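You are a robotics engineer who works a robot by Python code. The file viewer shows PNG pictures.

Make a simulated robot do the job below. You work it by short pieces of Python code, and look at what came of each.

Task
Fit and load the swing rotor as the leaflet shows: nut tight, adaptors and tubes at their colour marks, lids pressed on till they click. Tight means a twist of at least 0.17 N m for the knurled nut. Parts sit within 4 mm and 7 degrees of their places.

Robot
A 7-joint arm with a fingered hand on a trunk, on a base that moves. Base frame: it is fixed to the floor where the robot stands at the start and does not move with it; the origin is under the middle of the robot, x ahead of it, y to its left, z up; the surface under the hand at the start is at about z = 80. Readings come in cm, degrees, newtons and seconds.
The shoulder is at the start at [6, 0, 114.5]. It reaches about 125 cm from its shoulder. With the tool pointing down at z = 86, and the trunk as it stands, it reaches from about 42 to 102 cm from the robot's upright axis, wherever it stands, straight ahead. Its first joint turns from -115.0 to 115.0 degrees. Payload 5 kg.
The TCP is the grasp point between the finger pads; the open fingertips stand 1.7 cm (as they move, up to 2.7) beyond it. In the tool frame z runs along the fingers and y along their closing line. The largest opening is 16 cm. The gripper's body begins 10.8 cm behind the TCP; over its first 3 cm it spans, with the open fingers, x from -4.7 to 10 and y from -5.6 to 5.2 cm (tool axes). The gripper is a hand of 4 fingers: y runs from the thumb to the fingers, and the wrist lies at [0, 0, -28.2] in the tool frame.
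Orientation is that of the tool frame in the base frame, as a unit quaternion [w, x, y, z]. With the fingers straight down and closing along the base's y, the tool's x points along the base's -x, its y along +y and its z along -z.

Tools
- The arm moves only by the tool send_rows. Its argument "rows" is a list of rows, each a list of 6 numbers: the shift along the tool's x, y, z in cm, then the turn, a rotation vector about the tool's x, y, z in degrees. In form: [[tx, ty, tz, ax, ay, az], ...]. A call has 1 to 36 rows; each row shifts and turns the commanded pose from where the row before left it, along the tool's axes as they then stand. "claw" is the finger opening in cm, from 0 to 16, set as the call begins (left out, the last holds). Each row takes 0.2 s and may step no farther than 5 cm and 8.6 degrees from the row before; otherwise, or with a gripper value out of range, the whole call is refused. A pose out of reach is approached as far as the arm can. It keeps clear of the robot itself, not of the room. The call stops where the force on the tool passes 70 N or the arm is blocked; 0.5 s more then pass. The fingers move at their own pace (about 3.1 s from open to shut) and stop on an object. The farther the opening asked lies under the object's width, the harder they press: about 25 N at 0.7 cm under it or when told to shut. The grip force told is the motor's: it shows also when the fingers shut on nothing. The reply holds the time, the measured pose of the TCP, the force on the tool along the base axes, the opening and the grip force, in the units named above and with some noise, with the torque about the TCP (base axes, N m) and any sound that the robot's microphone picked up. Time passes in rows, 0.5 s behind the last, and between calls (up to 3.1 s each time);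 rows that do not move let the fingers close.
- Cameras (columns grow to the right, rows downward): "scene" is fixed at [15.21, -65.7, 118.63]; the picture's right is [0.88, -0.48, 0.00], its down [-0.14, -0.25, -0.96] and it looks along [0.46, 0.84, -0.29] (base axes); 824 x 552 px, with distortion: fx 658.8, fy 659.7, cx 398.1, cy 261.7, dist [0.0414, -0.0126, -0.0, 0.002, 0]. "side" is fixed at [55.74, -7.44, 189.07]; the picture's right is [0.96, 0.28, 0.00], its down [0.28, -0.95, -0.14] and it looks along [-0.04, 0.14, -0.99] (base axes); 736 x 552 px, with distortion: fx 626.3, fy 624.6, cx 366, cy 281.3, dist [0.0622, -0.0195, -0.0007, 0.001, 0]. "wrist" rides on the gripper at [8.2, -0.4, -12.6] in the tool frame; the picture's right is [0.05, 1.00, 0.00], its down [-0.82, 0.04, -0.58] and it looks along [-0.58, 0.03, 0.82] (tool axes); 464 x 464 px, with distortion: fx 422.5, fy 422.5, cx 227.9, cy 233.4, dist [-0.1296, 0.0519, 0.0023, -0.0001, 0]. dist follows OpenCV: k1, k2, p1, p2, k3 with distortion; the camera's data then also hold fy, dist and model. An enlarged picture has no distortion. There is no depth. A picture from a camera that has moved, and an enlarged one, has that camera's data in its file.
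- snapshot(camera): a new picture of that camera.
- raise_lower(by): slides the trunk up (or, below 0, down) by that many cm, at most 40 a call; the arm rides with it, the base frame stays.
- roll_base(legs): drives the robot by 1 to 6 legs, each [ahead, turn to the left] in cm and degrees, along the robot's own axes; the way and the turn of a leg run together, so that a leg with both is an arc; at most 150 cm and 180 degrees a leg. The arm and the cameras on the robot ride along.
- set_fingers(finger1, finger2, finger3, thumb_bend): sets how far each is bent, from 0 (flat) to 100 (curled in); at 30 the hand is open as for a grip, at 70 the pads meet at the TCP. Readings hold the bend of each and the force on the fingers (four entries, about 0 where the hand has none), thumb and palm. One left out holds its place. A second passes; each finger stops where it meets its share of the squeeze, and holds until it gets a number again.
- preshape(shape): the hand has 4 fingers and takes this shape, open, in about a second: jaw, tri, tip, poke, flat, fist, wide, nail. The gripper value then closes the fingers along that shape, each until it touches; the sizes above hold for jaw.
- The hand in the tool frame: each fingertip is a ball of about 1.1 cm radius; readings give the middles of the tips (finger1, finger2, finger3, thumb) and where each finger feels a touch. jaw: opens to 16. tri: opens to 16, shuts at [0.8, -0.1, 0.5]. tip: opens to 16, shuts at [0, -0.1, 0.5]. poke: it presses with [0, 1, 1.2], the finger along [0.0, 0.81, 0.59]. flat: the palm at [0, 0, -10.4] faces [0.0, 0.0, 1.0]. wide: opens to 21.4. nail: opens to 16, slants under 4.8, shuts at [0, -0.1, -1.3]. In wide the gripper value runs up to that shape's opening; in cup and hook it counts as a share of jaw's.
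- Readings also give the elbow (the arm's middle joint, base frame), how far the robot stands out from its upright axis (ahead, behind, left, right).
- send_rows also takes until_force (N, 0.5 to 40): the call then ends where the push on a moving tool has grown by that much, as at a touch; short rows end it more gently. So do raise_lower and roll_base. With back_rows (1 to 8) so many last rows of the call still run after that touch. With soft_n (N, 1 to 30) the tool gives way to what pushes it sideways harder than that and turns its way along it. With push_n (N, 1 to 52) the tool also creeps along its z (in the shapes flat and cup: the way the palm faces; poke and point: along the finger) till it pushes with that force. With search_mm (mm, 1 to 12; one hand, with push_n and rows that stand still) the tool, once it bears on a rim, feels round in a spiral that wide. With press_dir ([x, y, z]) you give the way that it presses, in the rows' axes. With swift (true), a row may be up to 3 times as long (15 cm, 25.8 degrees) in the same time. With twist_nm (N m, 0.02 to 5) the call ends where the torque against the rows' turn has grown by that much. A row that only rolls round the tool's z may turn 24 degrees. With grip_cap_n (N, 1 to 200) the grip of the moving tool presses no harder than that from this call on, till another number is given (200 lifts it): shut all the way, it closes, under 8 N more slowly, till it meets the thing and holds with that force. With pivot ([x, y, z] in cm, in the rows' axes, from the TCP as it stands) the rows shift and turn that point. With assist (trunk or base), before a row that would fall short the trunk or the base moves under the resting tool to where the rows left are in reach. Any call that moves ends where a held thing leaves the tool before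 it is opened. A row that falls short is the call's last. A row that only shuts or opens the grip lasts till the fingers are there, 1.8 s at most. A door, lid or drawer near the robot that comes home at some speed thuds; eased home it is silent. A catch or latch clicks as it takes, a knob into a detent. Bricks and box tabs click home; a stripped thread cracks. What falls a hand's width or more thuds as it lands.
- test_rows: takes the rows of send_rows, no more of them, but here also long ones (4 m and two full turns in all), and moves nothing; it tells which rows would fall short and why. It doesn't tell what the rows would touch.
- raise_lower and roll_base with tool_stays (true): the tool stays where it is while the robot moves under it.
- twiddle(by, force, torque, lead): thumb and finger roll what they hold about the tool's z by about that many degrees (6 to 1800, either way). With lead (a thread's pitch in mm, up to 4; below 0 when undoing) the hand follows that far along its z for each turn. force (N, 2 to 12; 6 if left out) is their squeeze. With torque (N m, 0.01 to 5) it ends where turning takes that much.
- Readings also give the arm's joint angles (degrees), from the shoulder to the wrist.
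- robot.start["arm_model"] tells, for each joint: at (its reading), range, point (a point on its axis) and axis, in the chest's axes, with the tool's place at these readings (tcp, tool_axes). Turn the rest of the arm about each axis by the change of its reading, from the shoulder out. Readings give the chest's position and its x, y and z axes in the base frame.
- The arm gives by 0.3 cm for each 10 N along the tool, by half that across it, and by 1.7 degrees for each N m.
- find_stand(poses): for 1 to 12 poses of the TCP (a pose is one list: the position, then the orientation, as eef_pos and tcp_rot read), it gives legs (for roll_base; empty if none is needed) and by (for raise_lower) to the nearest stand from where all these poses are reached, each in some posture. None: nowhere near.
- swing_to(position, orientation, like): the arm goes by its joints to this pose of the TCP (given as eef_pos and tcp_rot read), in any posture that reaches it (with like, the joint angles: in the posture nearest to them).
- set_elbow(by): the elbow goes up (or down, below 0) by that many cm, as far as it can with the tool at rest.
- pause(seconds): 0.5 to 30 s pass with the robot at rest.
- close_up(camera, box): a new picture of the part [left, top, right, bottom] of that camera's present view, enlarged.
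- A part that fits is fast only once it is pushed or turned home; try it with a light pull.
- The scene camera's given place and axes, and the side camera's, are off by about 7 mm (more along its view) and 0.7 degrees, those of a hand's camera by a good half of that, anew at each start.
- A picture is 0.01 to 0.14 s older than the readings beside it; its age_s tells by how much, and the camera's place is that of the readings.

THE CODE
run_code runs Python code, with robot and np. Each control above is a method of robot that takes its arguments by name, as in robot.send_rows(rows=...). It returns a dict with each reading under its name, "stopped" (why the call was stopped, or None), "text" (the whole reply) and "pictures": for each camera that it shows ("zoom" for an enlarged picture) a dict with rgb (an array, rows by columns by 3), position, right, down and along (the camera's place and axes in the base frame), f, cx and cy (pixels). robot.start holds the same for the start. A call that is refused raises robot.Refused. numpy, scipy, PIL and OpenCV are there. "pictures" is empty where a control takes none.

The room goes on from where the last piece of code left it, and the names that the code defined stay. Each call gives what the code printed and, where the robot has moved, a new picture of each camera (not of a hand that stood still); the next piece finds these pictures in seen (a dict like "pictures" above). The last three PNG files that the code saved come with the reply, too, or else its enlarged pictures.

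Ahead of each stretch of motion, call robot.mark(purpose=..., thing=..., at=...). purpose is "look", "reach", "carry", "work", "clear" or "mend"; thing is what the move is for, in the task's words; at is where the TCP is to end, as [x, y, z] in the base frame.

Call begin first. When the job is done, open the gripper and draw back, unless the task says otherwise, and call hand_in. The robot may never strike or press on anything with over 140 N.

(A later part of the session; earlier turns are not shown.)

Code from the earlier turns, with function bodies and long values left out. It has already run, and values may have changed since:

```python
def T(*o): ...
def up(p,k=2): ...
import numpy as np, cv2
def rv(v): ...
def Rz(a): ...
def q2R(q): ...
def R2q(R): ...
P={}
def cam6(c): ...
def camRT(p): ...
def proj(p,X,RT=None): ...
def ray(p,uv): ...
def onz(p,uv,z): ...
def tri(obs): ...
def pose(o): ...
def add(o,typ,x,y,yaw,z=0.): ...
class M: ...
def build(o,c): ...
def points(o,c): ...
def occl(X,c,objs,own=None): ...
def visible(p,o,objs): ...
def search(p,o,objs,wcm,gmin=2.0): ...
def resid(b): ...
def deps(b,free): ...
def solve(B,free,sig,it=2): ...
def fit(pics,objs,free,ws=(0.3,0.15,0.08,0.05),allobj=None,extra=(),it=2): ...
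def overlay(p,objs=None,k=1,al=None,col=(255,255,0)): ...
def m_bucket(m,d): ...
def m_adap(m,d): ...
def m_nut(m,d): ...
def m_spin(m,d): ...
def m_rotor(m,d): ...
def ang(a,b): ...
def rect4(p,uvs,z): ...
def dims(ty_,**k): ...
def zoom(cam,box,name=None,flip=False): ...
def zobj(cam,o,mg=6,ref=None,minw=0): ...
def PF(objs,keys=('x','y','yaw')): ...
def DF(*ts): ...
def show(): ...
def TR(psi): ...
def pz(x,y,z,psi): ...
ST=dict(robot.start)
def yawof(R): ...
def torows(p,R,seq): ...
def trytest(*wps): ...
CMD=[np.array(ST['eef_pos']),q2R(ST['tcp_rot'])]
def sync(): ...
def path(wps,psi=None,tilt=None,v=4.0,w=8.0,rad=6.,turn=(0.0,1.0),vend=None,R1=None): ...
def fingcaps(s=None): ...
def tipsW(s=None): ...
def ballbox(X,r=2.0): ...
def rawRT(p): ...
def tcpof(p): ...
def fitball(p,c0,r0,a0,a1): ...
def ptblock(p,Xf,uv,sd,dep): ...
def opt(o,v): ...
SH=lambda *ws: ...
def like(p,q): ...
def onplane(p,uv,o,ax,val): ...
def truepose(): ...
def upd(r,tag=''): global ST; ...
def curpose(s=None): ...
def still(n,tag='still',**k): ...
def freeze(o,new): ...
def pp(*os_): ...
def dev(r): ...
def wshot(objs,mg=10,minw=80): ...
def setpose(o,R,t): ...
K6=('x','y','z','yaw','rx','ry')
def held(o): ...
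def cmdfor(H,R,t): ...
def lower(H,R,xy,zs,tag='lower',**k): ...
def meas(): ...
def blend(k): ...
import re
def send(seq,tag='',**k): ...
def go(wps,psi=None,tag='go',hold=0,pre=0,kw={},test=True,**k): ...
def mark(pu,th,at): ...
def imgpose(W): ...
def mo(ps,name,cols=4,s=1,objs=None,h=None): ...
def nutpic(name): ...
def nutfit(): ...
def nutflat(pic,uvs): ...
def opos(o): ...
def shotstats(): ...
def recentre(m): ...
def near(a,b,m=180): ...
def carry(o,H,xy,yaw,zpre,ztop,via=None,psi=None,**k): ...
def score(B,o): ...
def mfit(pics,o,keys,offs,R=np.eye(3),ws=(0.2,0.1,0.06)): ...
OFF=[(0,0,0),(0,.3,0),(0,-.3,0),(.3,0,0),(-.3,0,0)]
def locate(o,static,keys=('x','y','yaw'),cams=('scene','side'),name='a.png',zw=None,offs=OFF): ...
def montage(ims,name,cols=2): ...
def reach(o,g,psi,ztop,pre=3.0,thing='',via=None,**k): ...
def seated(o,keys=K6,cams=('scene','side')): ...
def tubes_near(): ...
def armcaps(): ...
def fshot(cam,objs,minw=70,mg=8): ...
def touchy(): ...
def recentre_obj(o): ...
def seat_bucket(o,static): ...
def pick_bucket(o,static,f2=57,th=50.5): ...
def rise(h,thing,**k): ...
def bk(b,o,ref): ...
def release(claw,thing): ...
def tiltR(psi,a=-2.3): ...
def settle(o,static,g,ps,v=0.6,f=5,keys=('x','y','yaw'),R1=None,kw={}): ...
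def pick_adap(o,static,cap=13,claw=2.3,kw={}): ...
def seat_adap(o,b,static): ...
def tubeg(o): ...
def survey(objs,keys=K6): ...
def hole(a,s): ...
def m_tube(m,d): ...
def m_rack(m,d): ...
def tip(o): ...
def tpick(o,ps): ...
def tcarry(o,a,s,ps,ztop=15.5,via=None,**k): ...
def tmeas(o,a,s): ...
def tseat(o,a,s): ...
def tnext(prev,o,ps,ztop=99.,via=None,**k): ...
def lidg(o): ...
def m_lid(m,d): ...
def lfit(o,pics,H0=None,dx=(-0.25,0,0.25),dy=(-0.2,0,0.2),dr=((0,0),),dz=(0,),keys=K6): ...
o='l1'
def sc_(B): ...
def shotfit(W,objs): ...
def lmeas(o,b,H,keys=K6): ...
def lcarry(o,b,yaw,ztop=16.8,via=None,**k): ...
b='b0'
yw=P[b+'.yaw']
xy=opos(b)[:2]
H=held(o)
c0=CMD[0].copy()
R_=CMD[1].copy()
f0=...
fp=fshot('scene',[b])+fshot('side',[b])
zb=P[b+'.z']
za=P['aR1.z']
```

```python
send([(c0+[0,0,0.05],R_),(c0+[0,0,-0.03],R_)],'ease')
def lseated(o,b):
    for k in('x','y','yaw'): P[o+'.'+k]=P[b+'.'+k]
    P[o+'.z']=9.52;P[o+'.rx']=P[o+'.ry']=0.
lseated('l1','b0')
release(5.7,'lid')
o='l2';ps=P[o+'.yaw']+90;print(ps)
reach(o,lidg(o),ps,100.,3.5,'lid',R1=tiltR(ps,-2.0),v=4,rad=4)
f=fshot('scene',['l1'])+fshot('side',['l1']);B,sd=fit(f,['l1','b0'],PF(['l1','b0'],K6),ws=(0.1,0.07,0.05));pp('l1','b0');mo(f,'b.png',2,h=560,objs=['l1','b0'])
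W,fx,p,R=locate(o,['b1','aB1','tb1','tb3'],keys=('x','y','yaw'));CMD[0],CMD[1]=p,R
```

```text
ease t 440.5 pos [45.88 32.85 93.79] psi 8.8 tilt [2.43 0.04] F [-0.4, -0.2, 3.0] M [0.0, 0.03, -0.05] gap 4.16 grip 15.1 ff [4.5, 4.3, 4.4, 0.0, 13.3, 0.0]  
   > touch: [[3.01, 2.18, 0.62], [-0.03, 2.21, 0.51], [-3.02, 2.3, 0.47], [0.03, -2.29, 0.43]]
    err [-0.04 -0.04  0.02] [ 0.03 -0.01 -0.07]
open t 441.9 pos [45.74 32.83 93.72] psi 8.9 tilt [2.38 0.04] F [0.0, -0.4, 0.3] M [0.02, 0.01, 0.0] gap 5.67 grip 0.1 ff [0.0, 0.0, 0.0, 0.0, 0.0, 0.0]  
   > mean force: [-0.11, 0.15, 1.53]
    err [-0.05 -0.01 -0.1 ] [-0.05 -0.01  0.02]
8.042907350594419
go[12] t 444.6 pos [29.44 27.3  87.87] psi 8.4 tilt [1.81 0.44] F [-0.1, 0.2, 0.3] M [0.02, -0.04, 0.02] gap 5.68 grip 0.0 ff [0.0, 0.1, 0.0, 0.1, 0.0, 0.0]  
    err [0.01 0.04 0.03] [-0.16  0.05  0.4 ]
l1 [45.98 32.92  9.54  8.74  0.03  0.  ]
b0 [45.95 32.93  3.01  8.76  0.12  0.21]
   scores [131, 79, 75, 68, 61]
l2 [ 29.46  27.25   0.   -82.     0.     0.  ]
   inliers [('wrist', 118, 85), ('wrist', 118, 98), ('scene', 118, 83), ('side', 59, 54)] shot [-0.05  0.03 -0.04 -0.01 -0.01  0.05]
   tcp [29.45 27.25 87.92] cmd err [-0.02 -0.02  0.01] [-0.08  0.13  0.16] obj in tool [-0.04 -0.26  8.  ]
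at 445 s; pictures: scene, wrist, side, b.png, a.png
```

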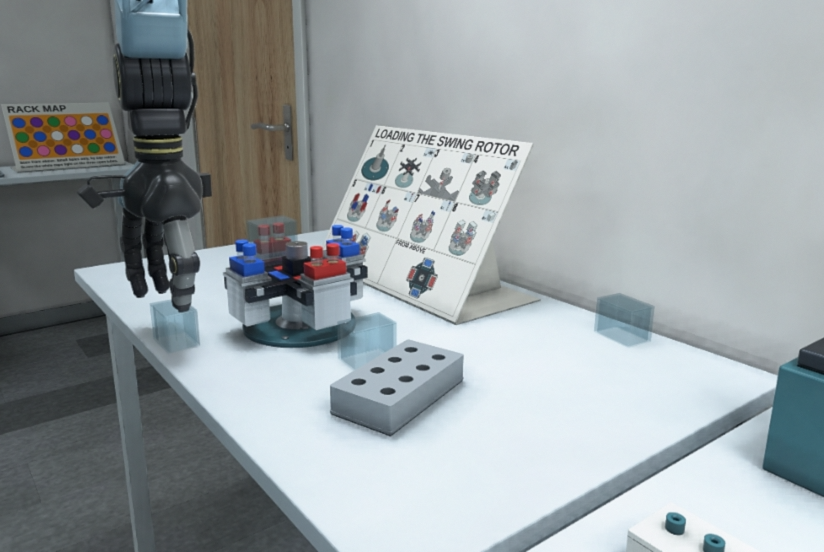

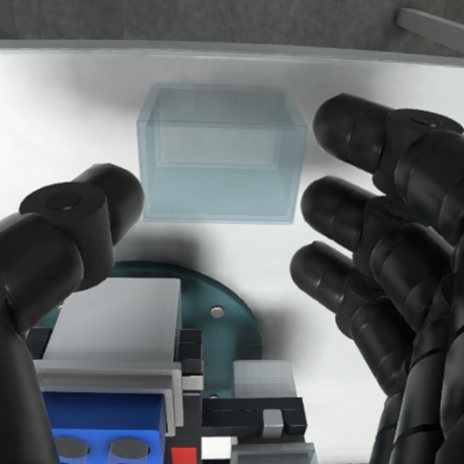

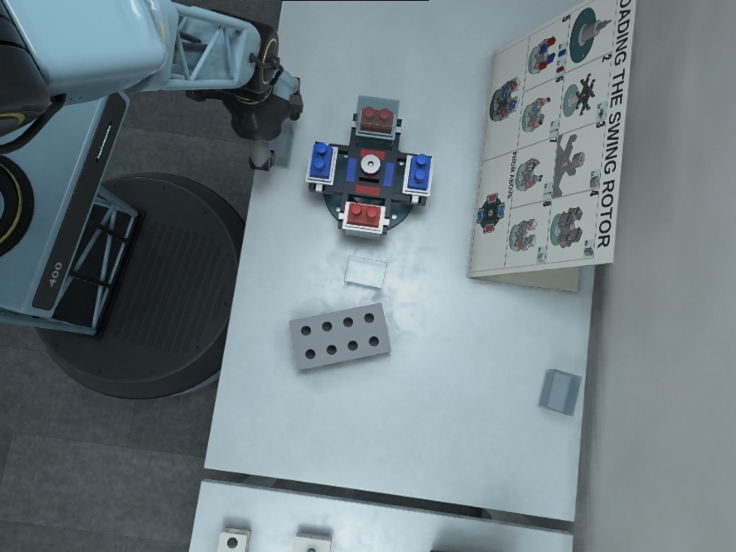

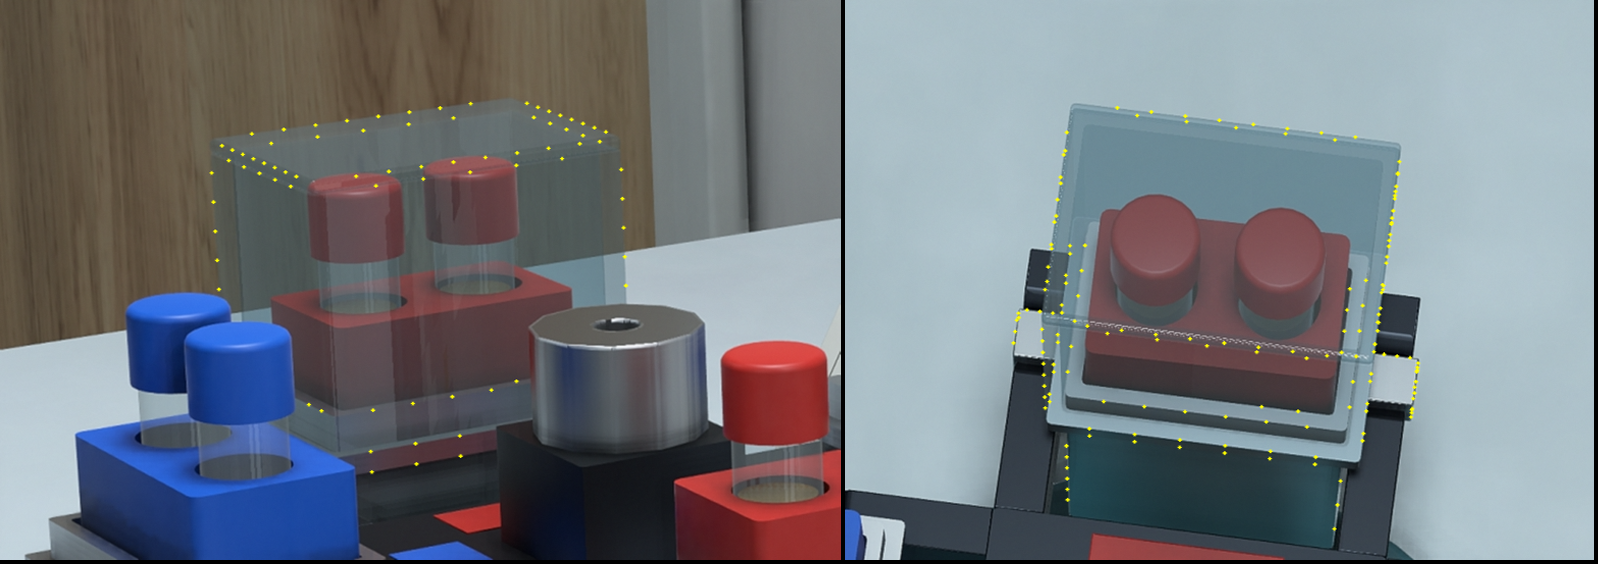

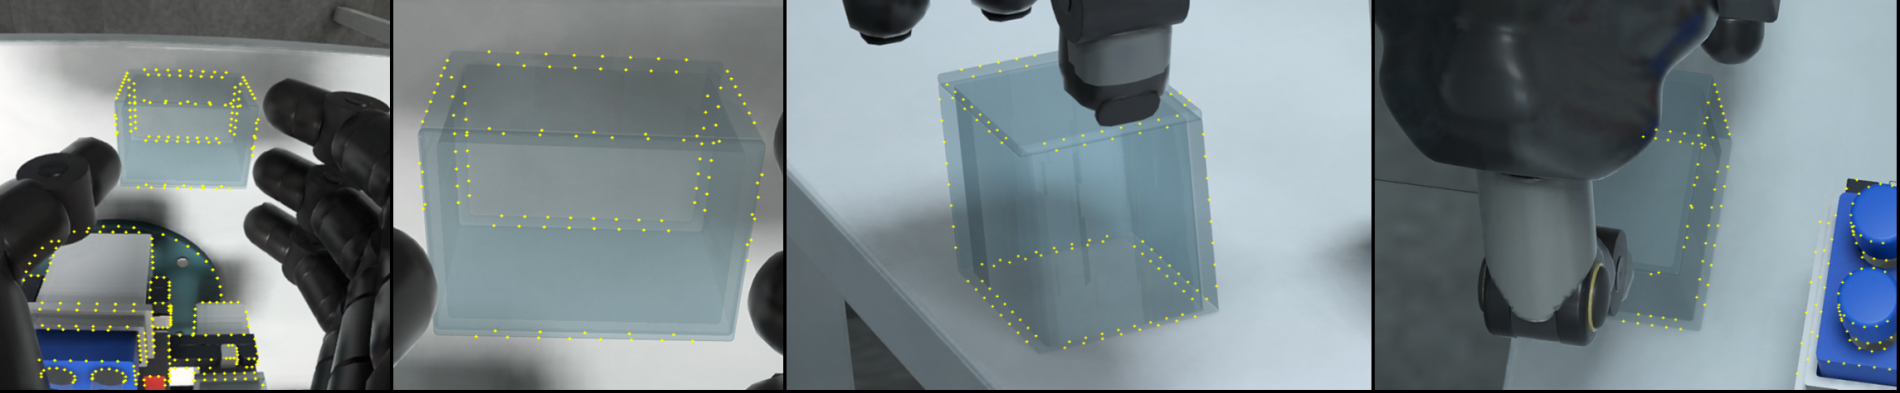

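```python
o='l2';ps=P[o+'.yaw']+90;st=['b1','aB1','tb1','tb3']
def lpick(o,ps,st,R1,pre=0,claw=None,g=None):
    g=lidg(o) if g is None else g;t0=opos(o).copy()
    r=go([g],ps,v=0.7,R1=R1,pre=pre,kw=dict(until_force=4,**({'claw':claw} if claw else {})),test=False)
    W,fx,p,R=locate(o,st,cams=('scene',),offs=OFF[:1]);CMD[0],CMD[1]=p,R
    print(ST['fingertips'])
    assert not r['stopped'] and np.linalg.norm(opos(o)-t0)<0.2 and np.linalg.norm(p-g)<0.35 and max(ST['finger forces'])<0.6
    still(2,'close',claw=5.65,grip_cap_n=22);print(ST['fingertips'])
    W,fx,p,R=locate(o,st,keys=K6,cams=('scene',),offs=OFF[:1]);CMD[0],CMD[1]=p,R
lpick(o,ps,st,tiltR(ps,-2.0),pre=2,claw=7.9)
```

```text
go[10] t 447.6 pos [29.43 27.28 84.37] psi 7.8 tilt [1.94 0.34] F [0.4, -0.1, 0.3] M [-0.02, 0.0, 0.0] gap 7.83 grip 0.0 ff [0.0, 0.0, 0.0, 0.1, 0.0, 0.1]  
    err [-0.02  0.03 -0.03] [-0.1   0.07 -0.12]
   scores [82]
l2 [ 29.46  27.27   0.   -82.03   0.     0.  ]
   inliers [('wrist', 132, 85), ('wrist', 132, 103), ('scene', 93, 67)] shot [-0.04  0.01  0.03  0.01 -0.01 -0.01]
   tcp [29.47 27.24 84.35] cmd err [ 0.01 -0.02 -0.03] [-0.01  0.04 -0.11] obj in tool [-0.   -0.12  4.43]
[[2.99, 4.98, 0.6], [0.02, 4.95, 0.53], [-2.98, 5.03, 0.61], [-0.01, -5.22, 0.37]]
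close t 449.1 pos [29.43 27.3  84.37] psi 7.9 tilt [1.97 0.32] F [0.9, -0.1, -0.5] M [-0.03, 0.01, 0.0] gap 5.84 grip 8.9 ff [3.6, 5.1, 3.7, 0.0, 11.6, 0.0]  
   > mean force: [0.17, 0.02, -0.13]
   > touch: [[2.27, 3.43, 0.59], [0.0, 3.44, 0.66], [-2.28, 3.44, 0.64], [-0.06, -3.1, 0.42]]
    err [-0.03  0.06  0.02] [-0.03 -0.01  0.04]
[[3.04, 3.8, 0.6], [0.03, 4.22, 0.68], [-3.0, 3.81, 0.57], [-0.03, -4.09, 0.38]]
   scores [57]
l2 [ 29.43  27.31   0.03 -81.85   0.23   0.02]
   inliers [('wrist', 118, 58), ('wrist', 118, 68), ('scene', 93, 53)] shot [-0.02 -0.    0.02  0.01 -0.01  0.02]
   tcp [29.44 27.28 84.35] cmd err [-0.01  0.01 -0.  ] [ 0.06 -0.01 -0.02] obj in tool [ 0.   -0.12  4.4 ]
at 449 s; pictures: scene, wrist, side, a.png
```

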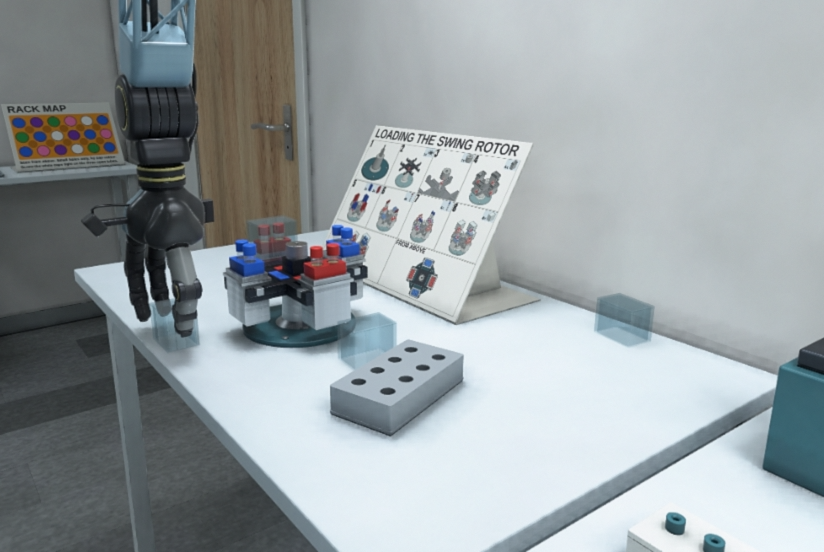

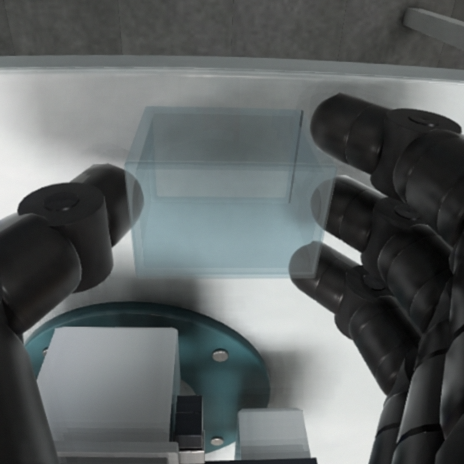

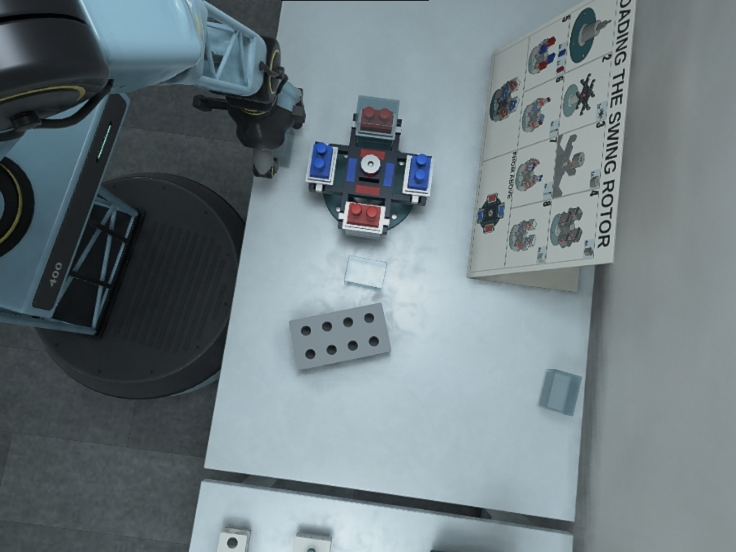

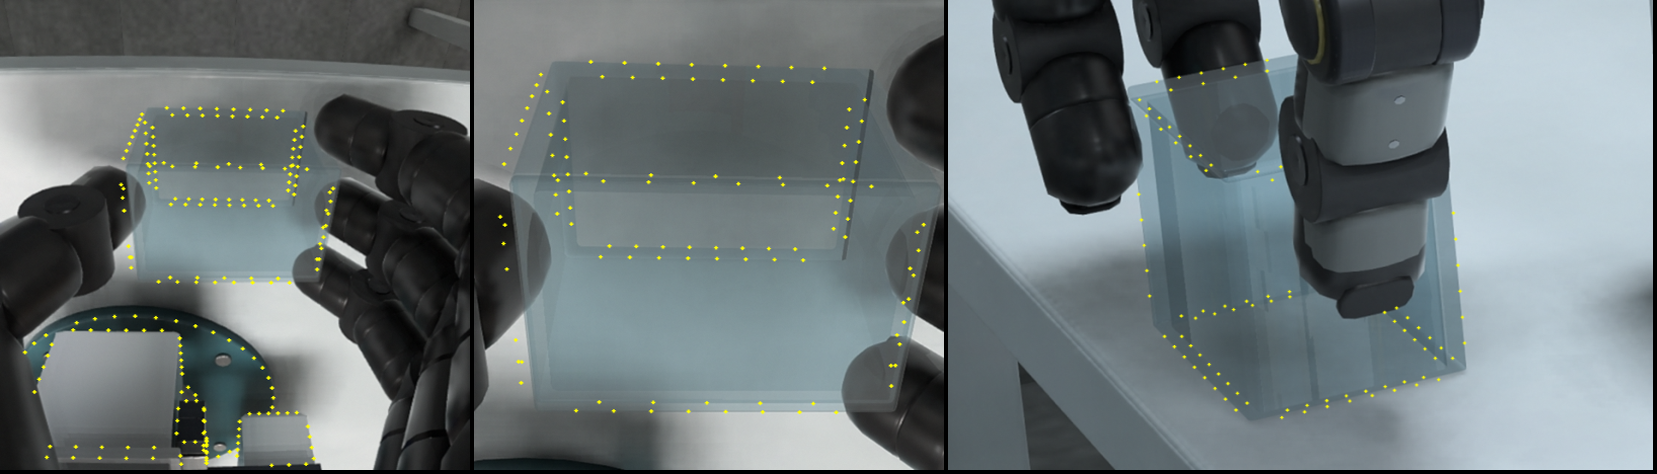

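```python
def lheld(o,st,cams=('scene',)):
    W=wshot([o]);fx=[p for c in cams for p in fshot(c,[o])]
    shotfit(W,st) if st else None
    R0_,t0=pose(o);res=[]
    for d in(0,0.15,0.3,-0.15):
      for a in(0,1.5,-1.5):
        R=CMD[1]@rv([a,0,0])@CMD[1].T@R0_;c=t0+R0_@np.array([0,0,3.]);setpose(o,R,c-R@np.array([0,0,3.])+CMD[1]@np.array([0,d,0]))
        B,sd=fit(W[1:]+fx,[o],PF([o],K6),ws=(0.12,0.08,0.05),it=1);res.append((sc_(B),{k:P[o+'.'+k] for k in K6}))
    res.sort(key=lambda a:-a[0]);print([round(a[0]) for a in res])
    for k in K6: P[o+'.'+k]=res[0][1][k]
    B,sd=fit(W+fx,[o]+st,PF([o],K6)+SH(W),ws=(0.08,0.05));pp(o)
    print([(x['p']['cam'],x['nv'],int((abs(resid(x))<0.04).sum())) for x in B if x['o']==o])
    p,R=imgpose(W);CMD[0],CMD[1]=p,R;mo(W+fx,'c.png',3,h=470,objs=[o]+st)
lheld('l2',['b1','spin','b2','rotor'])
W,fx=lcarry('l2','b1',P['b1.yaw'])
```

```text
shot scores [42, 39, 33, 19, 29]
[103, 103, 81, 74, 71, 71, 66, 64, 59, 56, 54, 46]
l2 [ 29.45  27.41   0.02 -82.04  -0.62  -0.08]
[('wrist', 122, 86), ('wrist', 122, 99), ('scene', 92, 66)]
go[12] t 451.8 pos [39.08 23.5  96.73] psi 8.4 tilt [2.53 0.57] F [-0.2, -0.1, -0.5] M [0.0, -0.01, 0.0] gap 5.84 grip 6.8 ff [2.2, 3.7, 2.3, 0.0, 7.0, 0.0]  
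   > touch: [[2.16, 3.43, 0.56], [-0.01, 3.4, 0.62], [-2.34, 3.39, 0.59], [-0.04, -3.13, 0.41]]
    err [-0.02 -0.12  0.03] [-0.09  0.19 -0.14]
   shot scores [375, 592, 282, 121, 127]
l2 [ 39.2   23.71  12.45 -81.43  -0.13   0.1 ]
l2 [ 39.2   23.7   12.45 -81.41   0.24   0.18]
b1 [ 39.18  23.83   3.   -81.43   0.     0.  ]
[('wrist', 'l2', 120, 88), ('wrist', 'b1', 64, 42), ('wrist', 'l2', 120, 108), ('wrist', 'b1', 52, 44), ('wrist', 'l2', 79, 68), ('wrist', 'b1', 64, 49), ('wrist', 'l2', 7, 6), ('scene', 'l2', 90, 69), ('scene', 'b1', 3, 3), ('side', 'l2', 25, 17), ('side', 'b1', 32, 27)]
cmd err [ 0.03 -0.06  0.05] [-0.06  0.05  0.01]
at 452 s; pictures: scene, wrist, side, c.png, a.png
```

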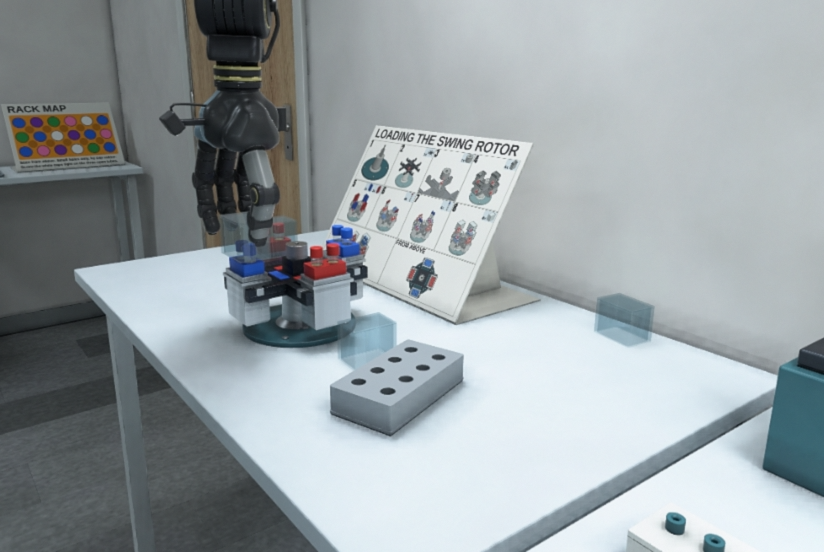

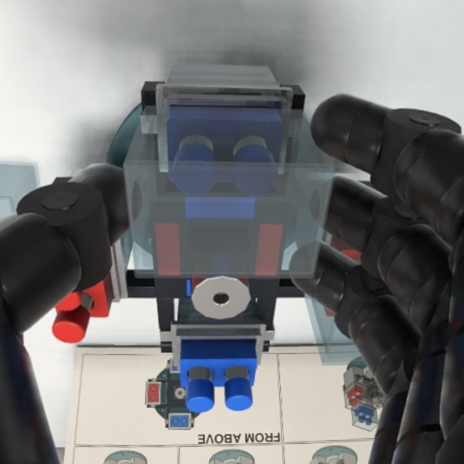

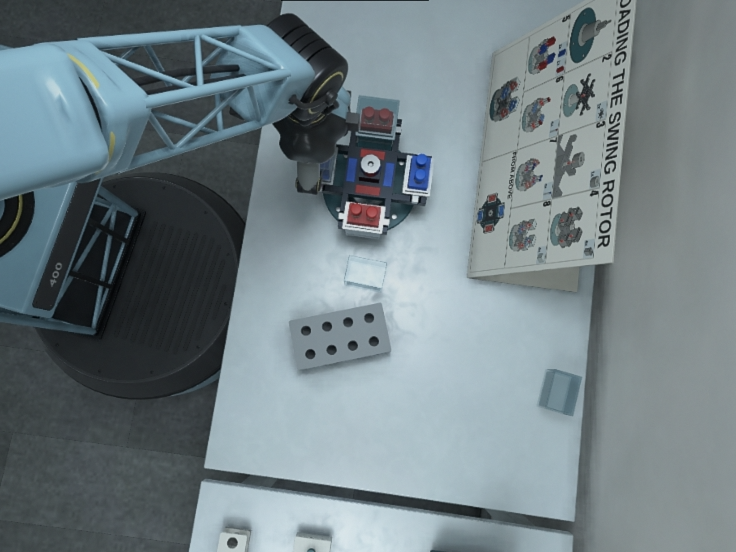

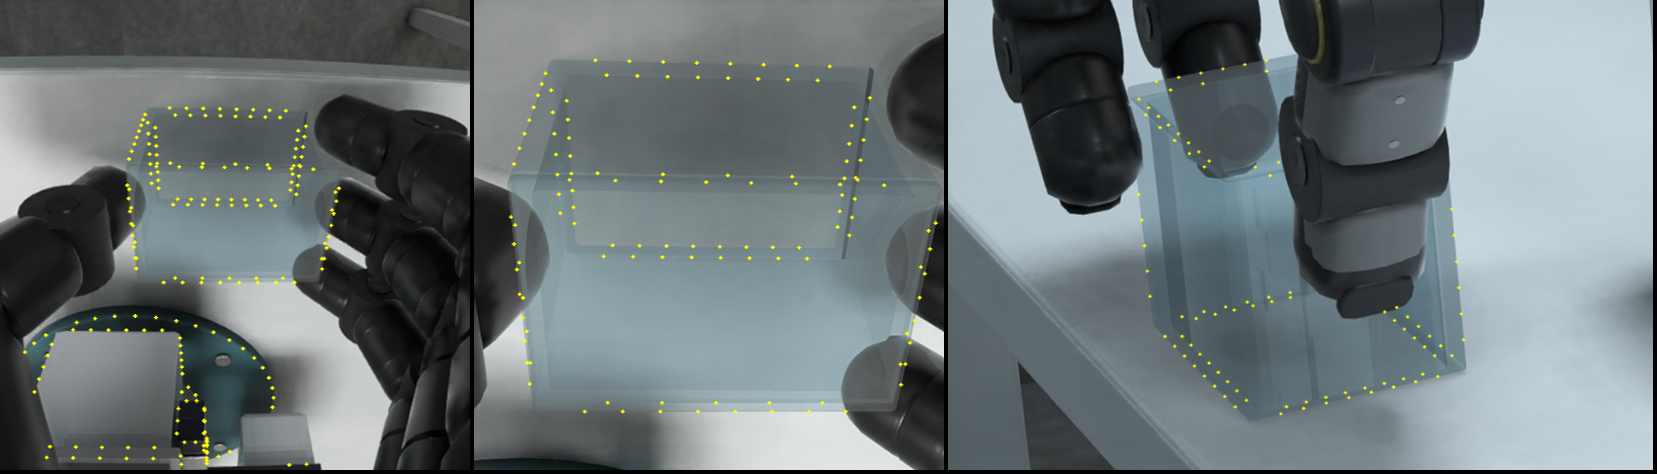

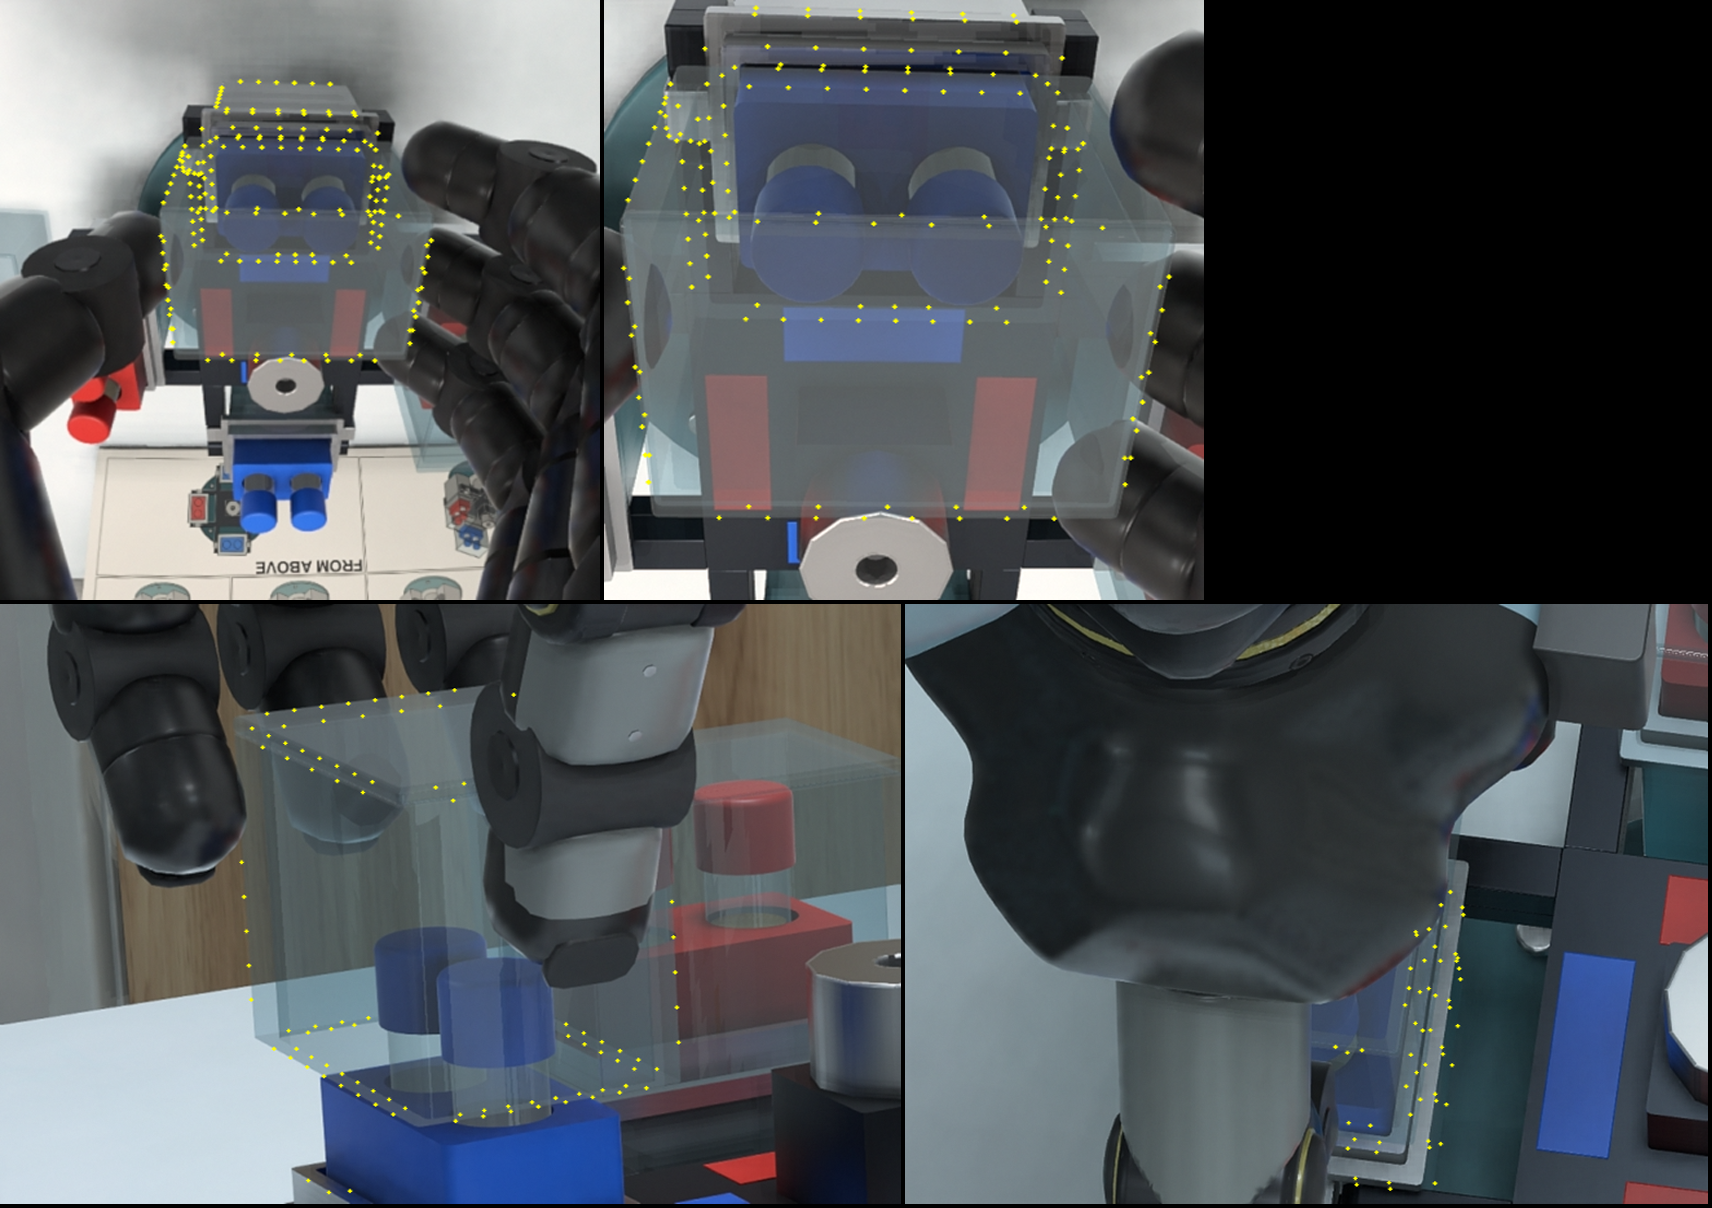

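```python
def lnear(o,b,yw,**k):
    H=held(o);xy=opos(b)[:2];z=P[o+'.z']
    r=lower(H,Rz(yw),xy,[z-0.2,11.8,11.3,10.85,10.55,10.45],until_force=3,**k)
    setpose(o,CMD[1]@H[0],CMD[0]+CMD[1]@H[1]);assert not r['stopped']
    return lmeas(o,b,H)
o='l2';b='b1';yw=P[b+'.yaw']
W,fx=lnear(o,b,yw,claw=5.25)
```

```text
lower t 453.3 pos [39.11 23.65 94.74] psi 8.4 tilt [2.22 0.14] F [0.0, -0.4, -0.5] M [0.02, 0.02, -0.02] gap 5.68 grip 15.5 ff [5.3, 6.9, 5.8, 0.1, 15.0, 0.1]  
   > touch: [[2.2, 3.39, 0.6], [0.03, 3.42, 0.61], [-2.31, 3.36, 0.61], [0.0, -3.08, 0.41]]
    err [-0.08 -0.01 -0.06] [-0.01 -0.21 -0.01]
   shot scores [517, 531, 269, 234, 159]
l2 [ 39.22  23.84  10.43 -81.37  -0.09  -0.23]
l2 [ 39.18  23.88  10.44 -81.28   0.01  -0.06]
b1 [ 39.18  23.83   3.   -81.43   0.     0.  ]
[('wrist', 'l2', 104, 76), ('wrist', 'b1', 63, 44), ('wrist', 'l2', 104, 92), ('wrist', 'b1', 55, 46), ('wrist', 'l2', 73, 61), ('wrist', 'b1', 63, 48), ('wrist', 'l2', 8, 8), ('scene', 'l2', 75, 65), ('scene', 'b1', 42, 38), ('side', 'l2', 24, 19), ('side', 'b1', 28, 23)]
cmd err [ 0.04  0.02 -0.01] [-0.06 -0.14  0.02]
at 453 s; pictures: scene, wrist, side, a.png
```

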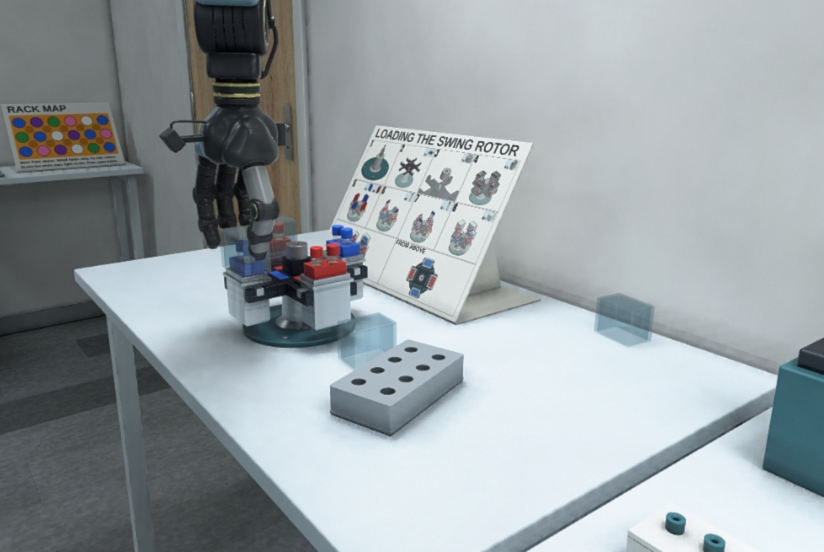

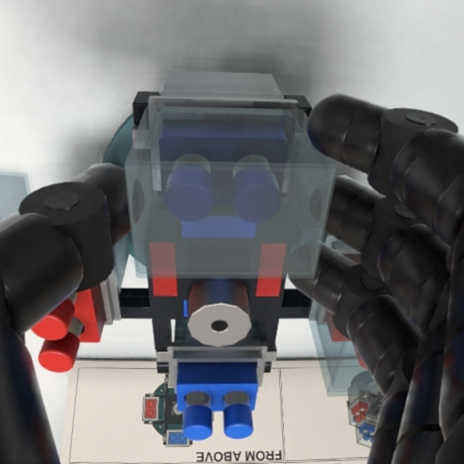

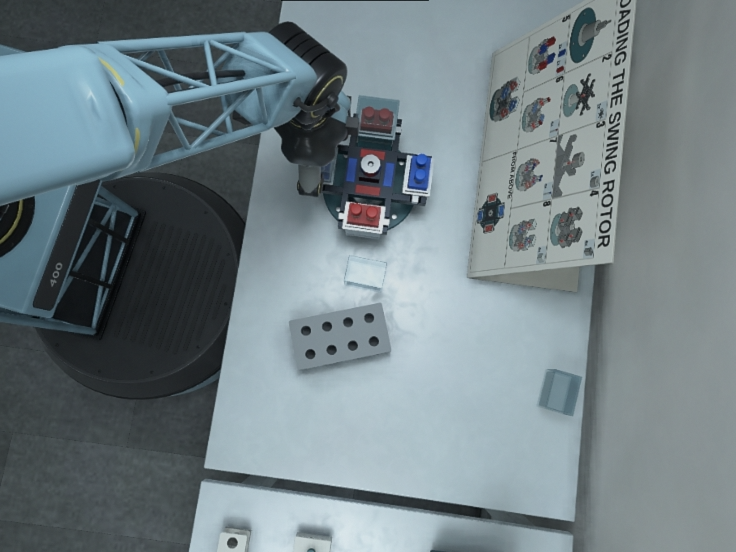

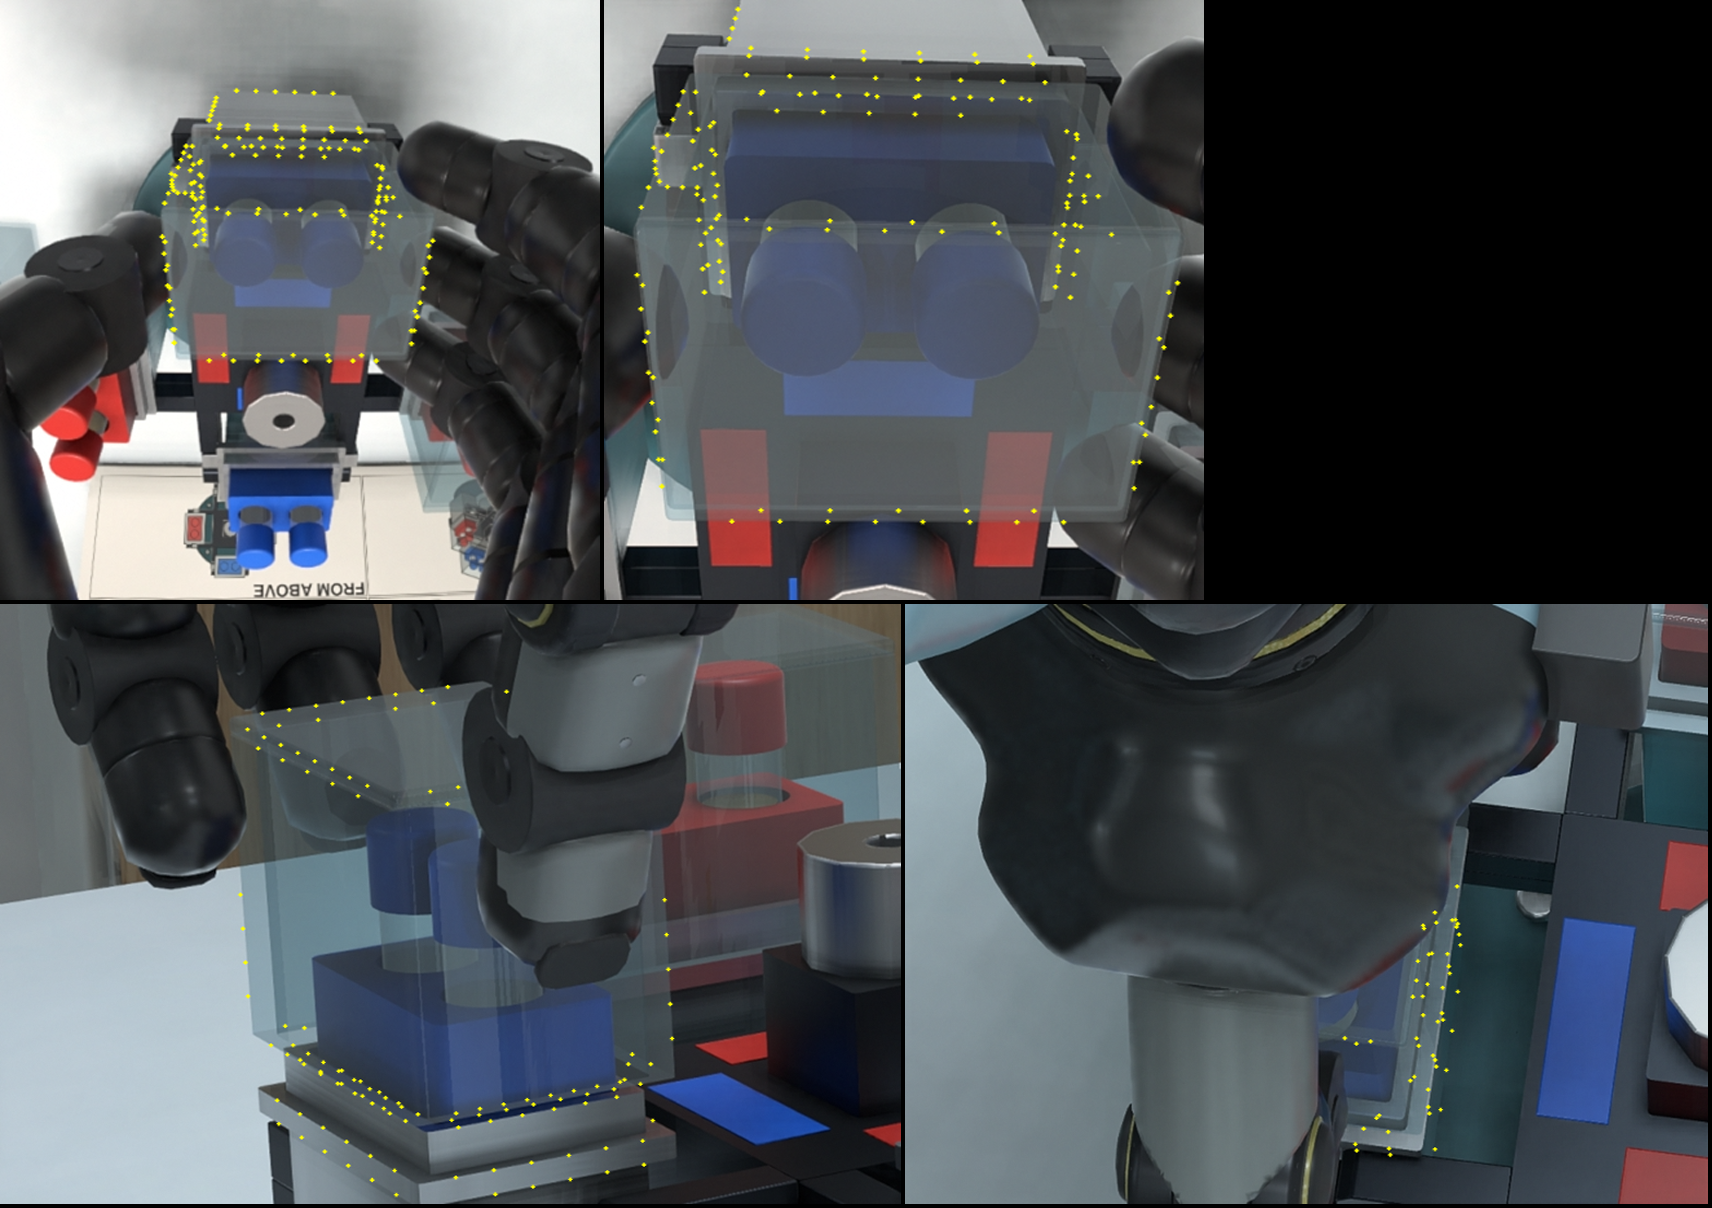

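```python
def lpress(o,b,yw):
    H=held(o);xy=opos(b)[:2];q,Q=cmdfor(H,Rz(yw),[xy[0],xy[1],P['table']+9.53]);mark('work','lid',q)
    r=lower(H,Rz(yw),xy,[10.38,10.25,10.1,9.9,9.7,9.55,9.4,9.27,9.15],until_force=7)
    setpose(o,CMD[1]@H[0],CMD[0]+CMD[1]@H[1]);pp(o)
    if 'heard: snap' not in r['text']:
        lmeas(o,b,H);raise RuntimeError('no snap')
    send([(q+[0,0,0.0],Q),(q+[0,0,0.24],Q)]+[(q+[0,0,0.24],Q)]*3,'pull')
    fz=float(re.search(r'mean force: \[(.*?)\]',ST['text']).group(1).split(',')[2])
    assert fz<-1.2 and 'heard' not in ST['text'],'pull'
    send([(q+[0,0,0.05],Q),(q+[0,0,0.0],Q)],'ease');lseated(o,b)
lpress(o,b,yw)
# plan for l3
def hand_wall(p,R):
    pts={'wrist':([0,0,-28.2],7.0),'box':([-6.5,0,-14],1.5),'body':([-4,0,-12],1.5),'f3':([-3,5,0.6],1.3),'f3k':([-3,8,-5],1.4),'link':([0,0,-36],7.)}
    return {k:round(93.1-(0.989*(p+R@np.array(a))[0]+0.146*(p+R@np.array(a))[1])-r_,1) for k,(a,r_) in pts.items()}
g=lidg('l3');print(g)
for t in(0,6,10):
    R3=rv([0,-t,0])@tiltR(0.,-2.2);print(t,R3[:,2],hand_wall(g,R3))
```

```text
lower t 455.8 pos [39.16 23.83 93.76] psi 8.3 tilt [2.22 0.08] F [1.3, -0.1, 2.8] M [0.01, -0.01, -0.04] gap 5.68 grip 14.9 ff [5.2, 7.5, 5.8, 0.0, 15.5, 0.0] STOP: stopped in row 9: the force on the tool changed by as much as was asked; the commanded pose now lies on the row's line, as far along as the tool got
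   > touch: [[2.3, 3.41, 0.64], [-0.02, 3.38, 0.52], [-2.27, 3.46, 0.64], [0.01, -3.06, 0.38]]
   > heard: snap
   > stopped in row 9: the force on the tool changed by as much as was asked; the commanded pose now lies on the row's line, as far along as the tool got
l2 [ 39.18  23.83   9.47 -81.43  -0.    -0.  ]
pull t 456.8 pos [39.22 23.61 93.93] psi 8.4 tilt [2.21 0.12] F [0.5, -1.3, -3.1] M [0.03, 0.03, 0.02] gap 5.68 grip 14.8 ff [5.3, 7.4, 5.9, 0.0, 15.1, 0.0]  
   > mean force: [-0.09, 0.45, -2.83]
   > touch: [[2.29, 3.37, 0.62], [-0.04, 3.36, 0.62], [-2.27, 3.38, 0.66], [-0.02, -3.07, 0.37]]
    err [-0.06  0.01 -0.14] [ 0.06 -0.05  0.11]
ease t 457.4 pos [39.22 23.65 93.81] psi 8.4 tilt [2.24 0.09] F [-0.2, 1.6, -0.1] M [0.03, -0.04, 0.0] gap 5.67 grip 15.5 ff [5.4, 7.7, 6.0, 0.0, 14.6, 0.1]  
   > touch: [[2.28, 3.39, 0.58], [0.02, 3.43, 0.59], [-2.3, 3.4, 0.6], [-0.01, -3.07, 0.44]]
    err [ 0.05  0.01 -0.  ] [ 0.08 -0.13  0.11]
[87.19 -0.87 84.4 ]
0 [ 0.    0.04 -1.  ] {'wrist': np.float64(0.2), 'box': np.float64(-0.9), 'body': np.float64(1.6), 'f3': np.float64(2.0), 'f3k': np.float64(1.5), 'link': np.float64(0.2)}
6 [ 0.1   0.04 -0.99] {'wrist': np.float64(3.1), 'box': np.float64(0.6), 'body': np.float64(2.9), 'f3': np.float64(2.0), 'f3k': np.float64(2.1), 'link': np.float64(3.9)}
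10 [ 0.17  0.04 -0.98] {'wrist': np.float64(5.0), 'box': np.float64(1.6), 'body': np.float64(3.7), 'f3': np.float64(2.0), 'f3k': np.float64(2.4), 'link': np.float64(6.4)}
at 457 s; pictures: scene, wrist, side
```

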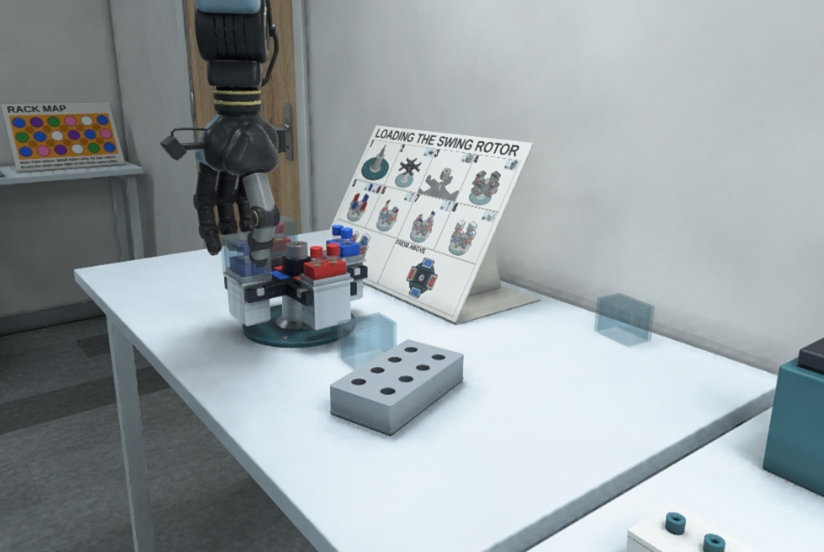

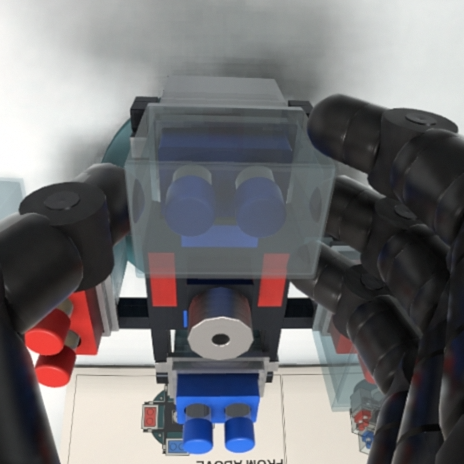

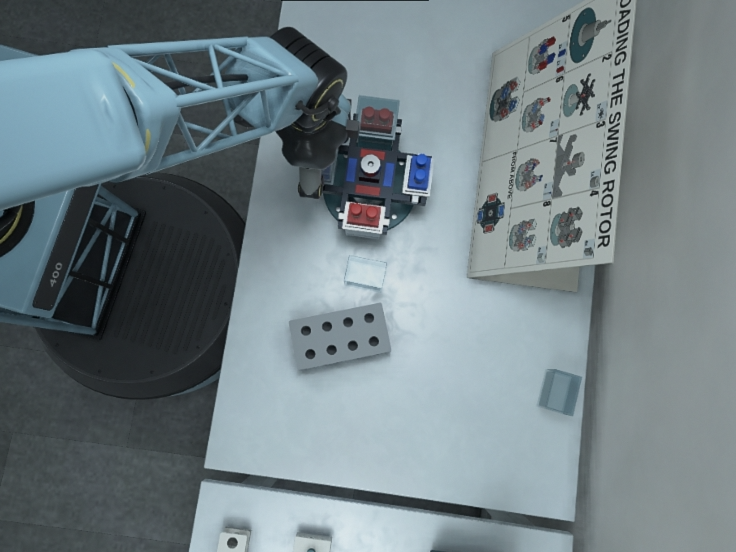

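```python
p1=zoom('scene',[230,80,320,170],'a.png');p2=zoom('side',[270,20,390,140],'b.png')
print(ST['joint angles'] if 'joint angles' in ST else [k for k in ST])
def testp(poses):
    seq=[(np.array(p,float),R) for p,R in poses];print(robot.test_rows(rows=torows(CMD[0],CMD[1],seq))['text'])
def lean(ps,t,a=-2.2): return TR(ps)@rv([0,-t,0])@rv([a,0,0])
R3=lean(0,14);print(R3)
g=lidg('l3')-[0,0,0.35]
testp([(CMD[0]+[0,0,6],CMD[1]),((60,3,99),lean(4,7)),(g+[-3,0,8],R3),(g,R3),(g+[-3,0,10],R3),((65,5,101),lean(50,14)),((48.35,17.13,101),lean(98.6,14)),((48.35,17.13,93.4),lean(98.6,14)),((48.35,17.13,100),lean(98.6,14)),((50.9,9.26,100),lean(94.8,0)),((50.9,9.26,84.4),lean(94.8,0)),((50.9,9.26,101),lean(94.8,0)),((55,26.4,101),lean(8.6,0)),((55,26.4,93.8),lean(8.6,0))])
```

```text
[18.2, 30.6, 55.1, 131.3, -41.2, 36.0, -30.9]
[[-0.97 -0.01  0.24]
 [ 0.    1.    0.04]
 [-0.24  0.04 -0.97]]
every row is in reach
fingertips at the last pose, as now bent (base frame): [[51.4, 29.6, 93.3], [54.3, 30.6, 93.3], [57.4, 30.5, 93.3], [55.6, 22.4, 93.2]]
at 457 s; pictures: scene, wrist, side, a.png, b.png
```

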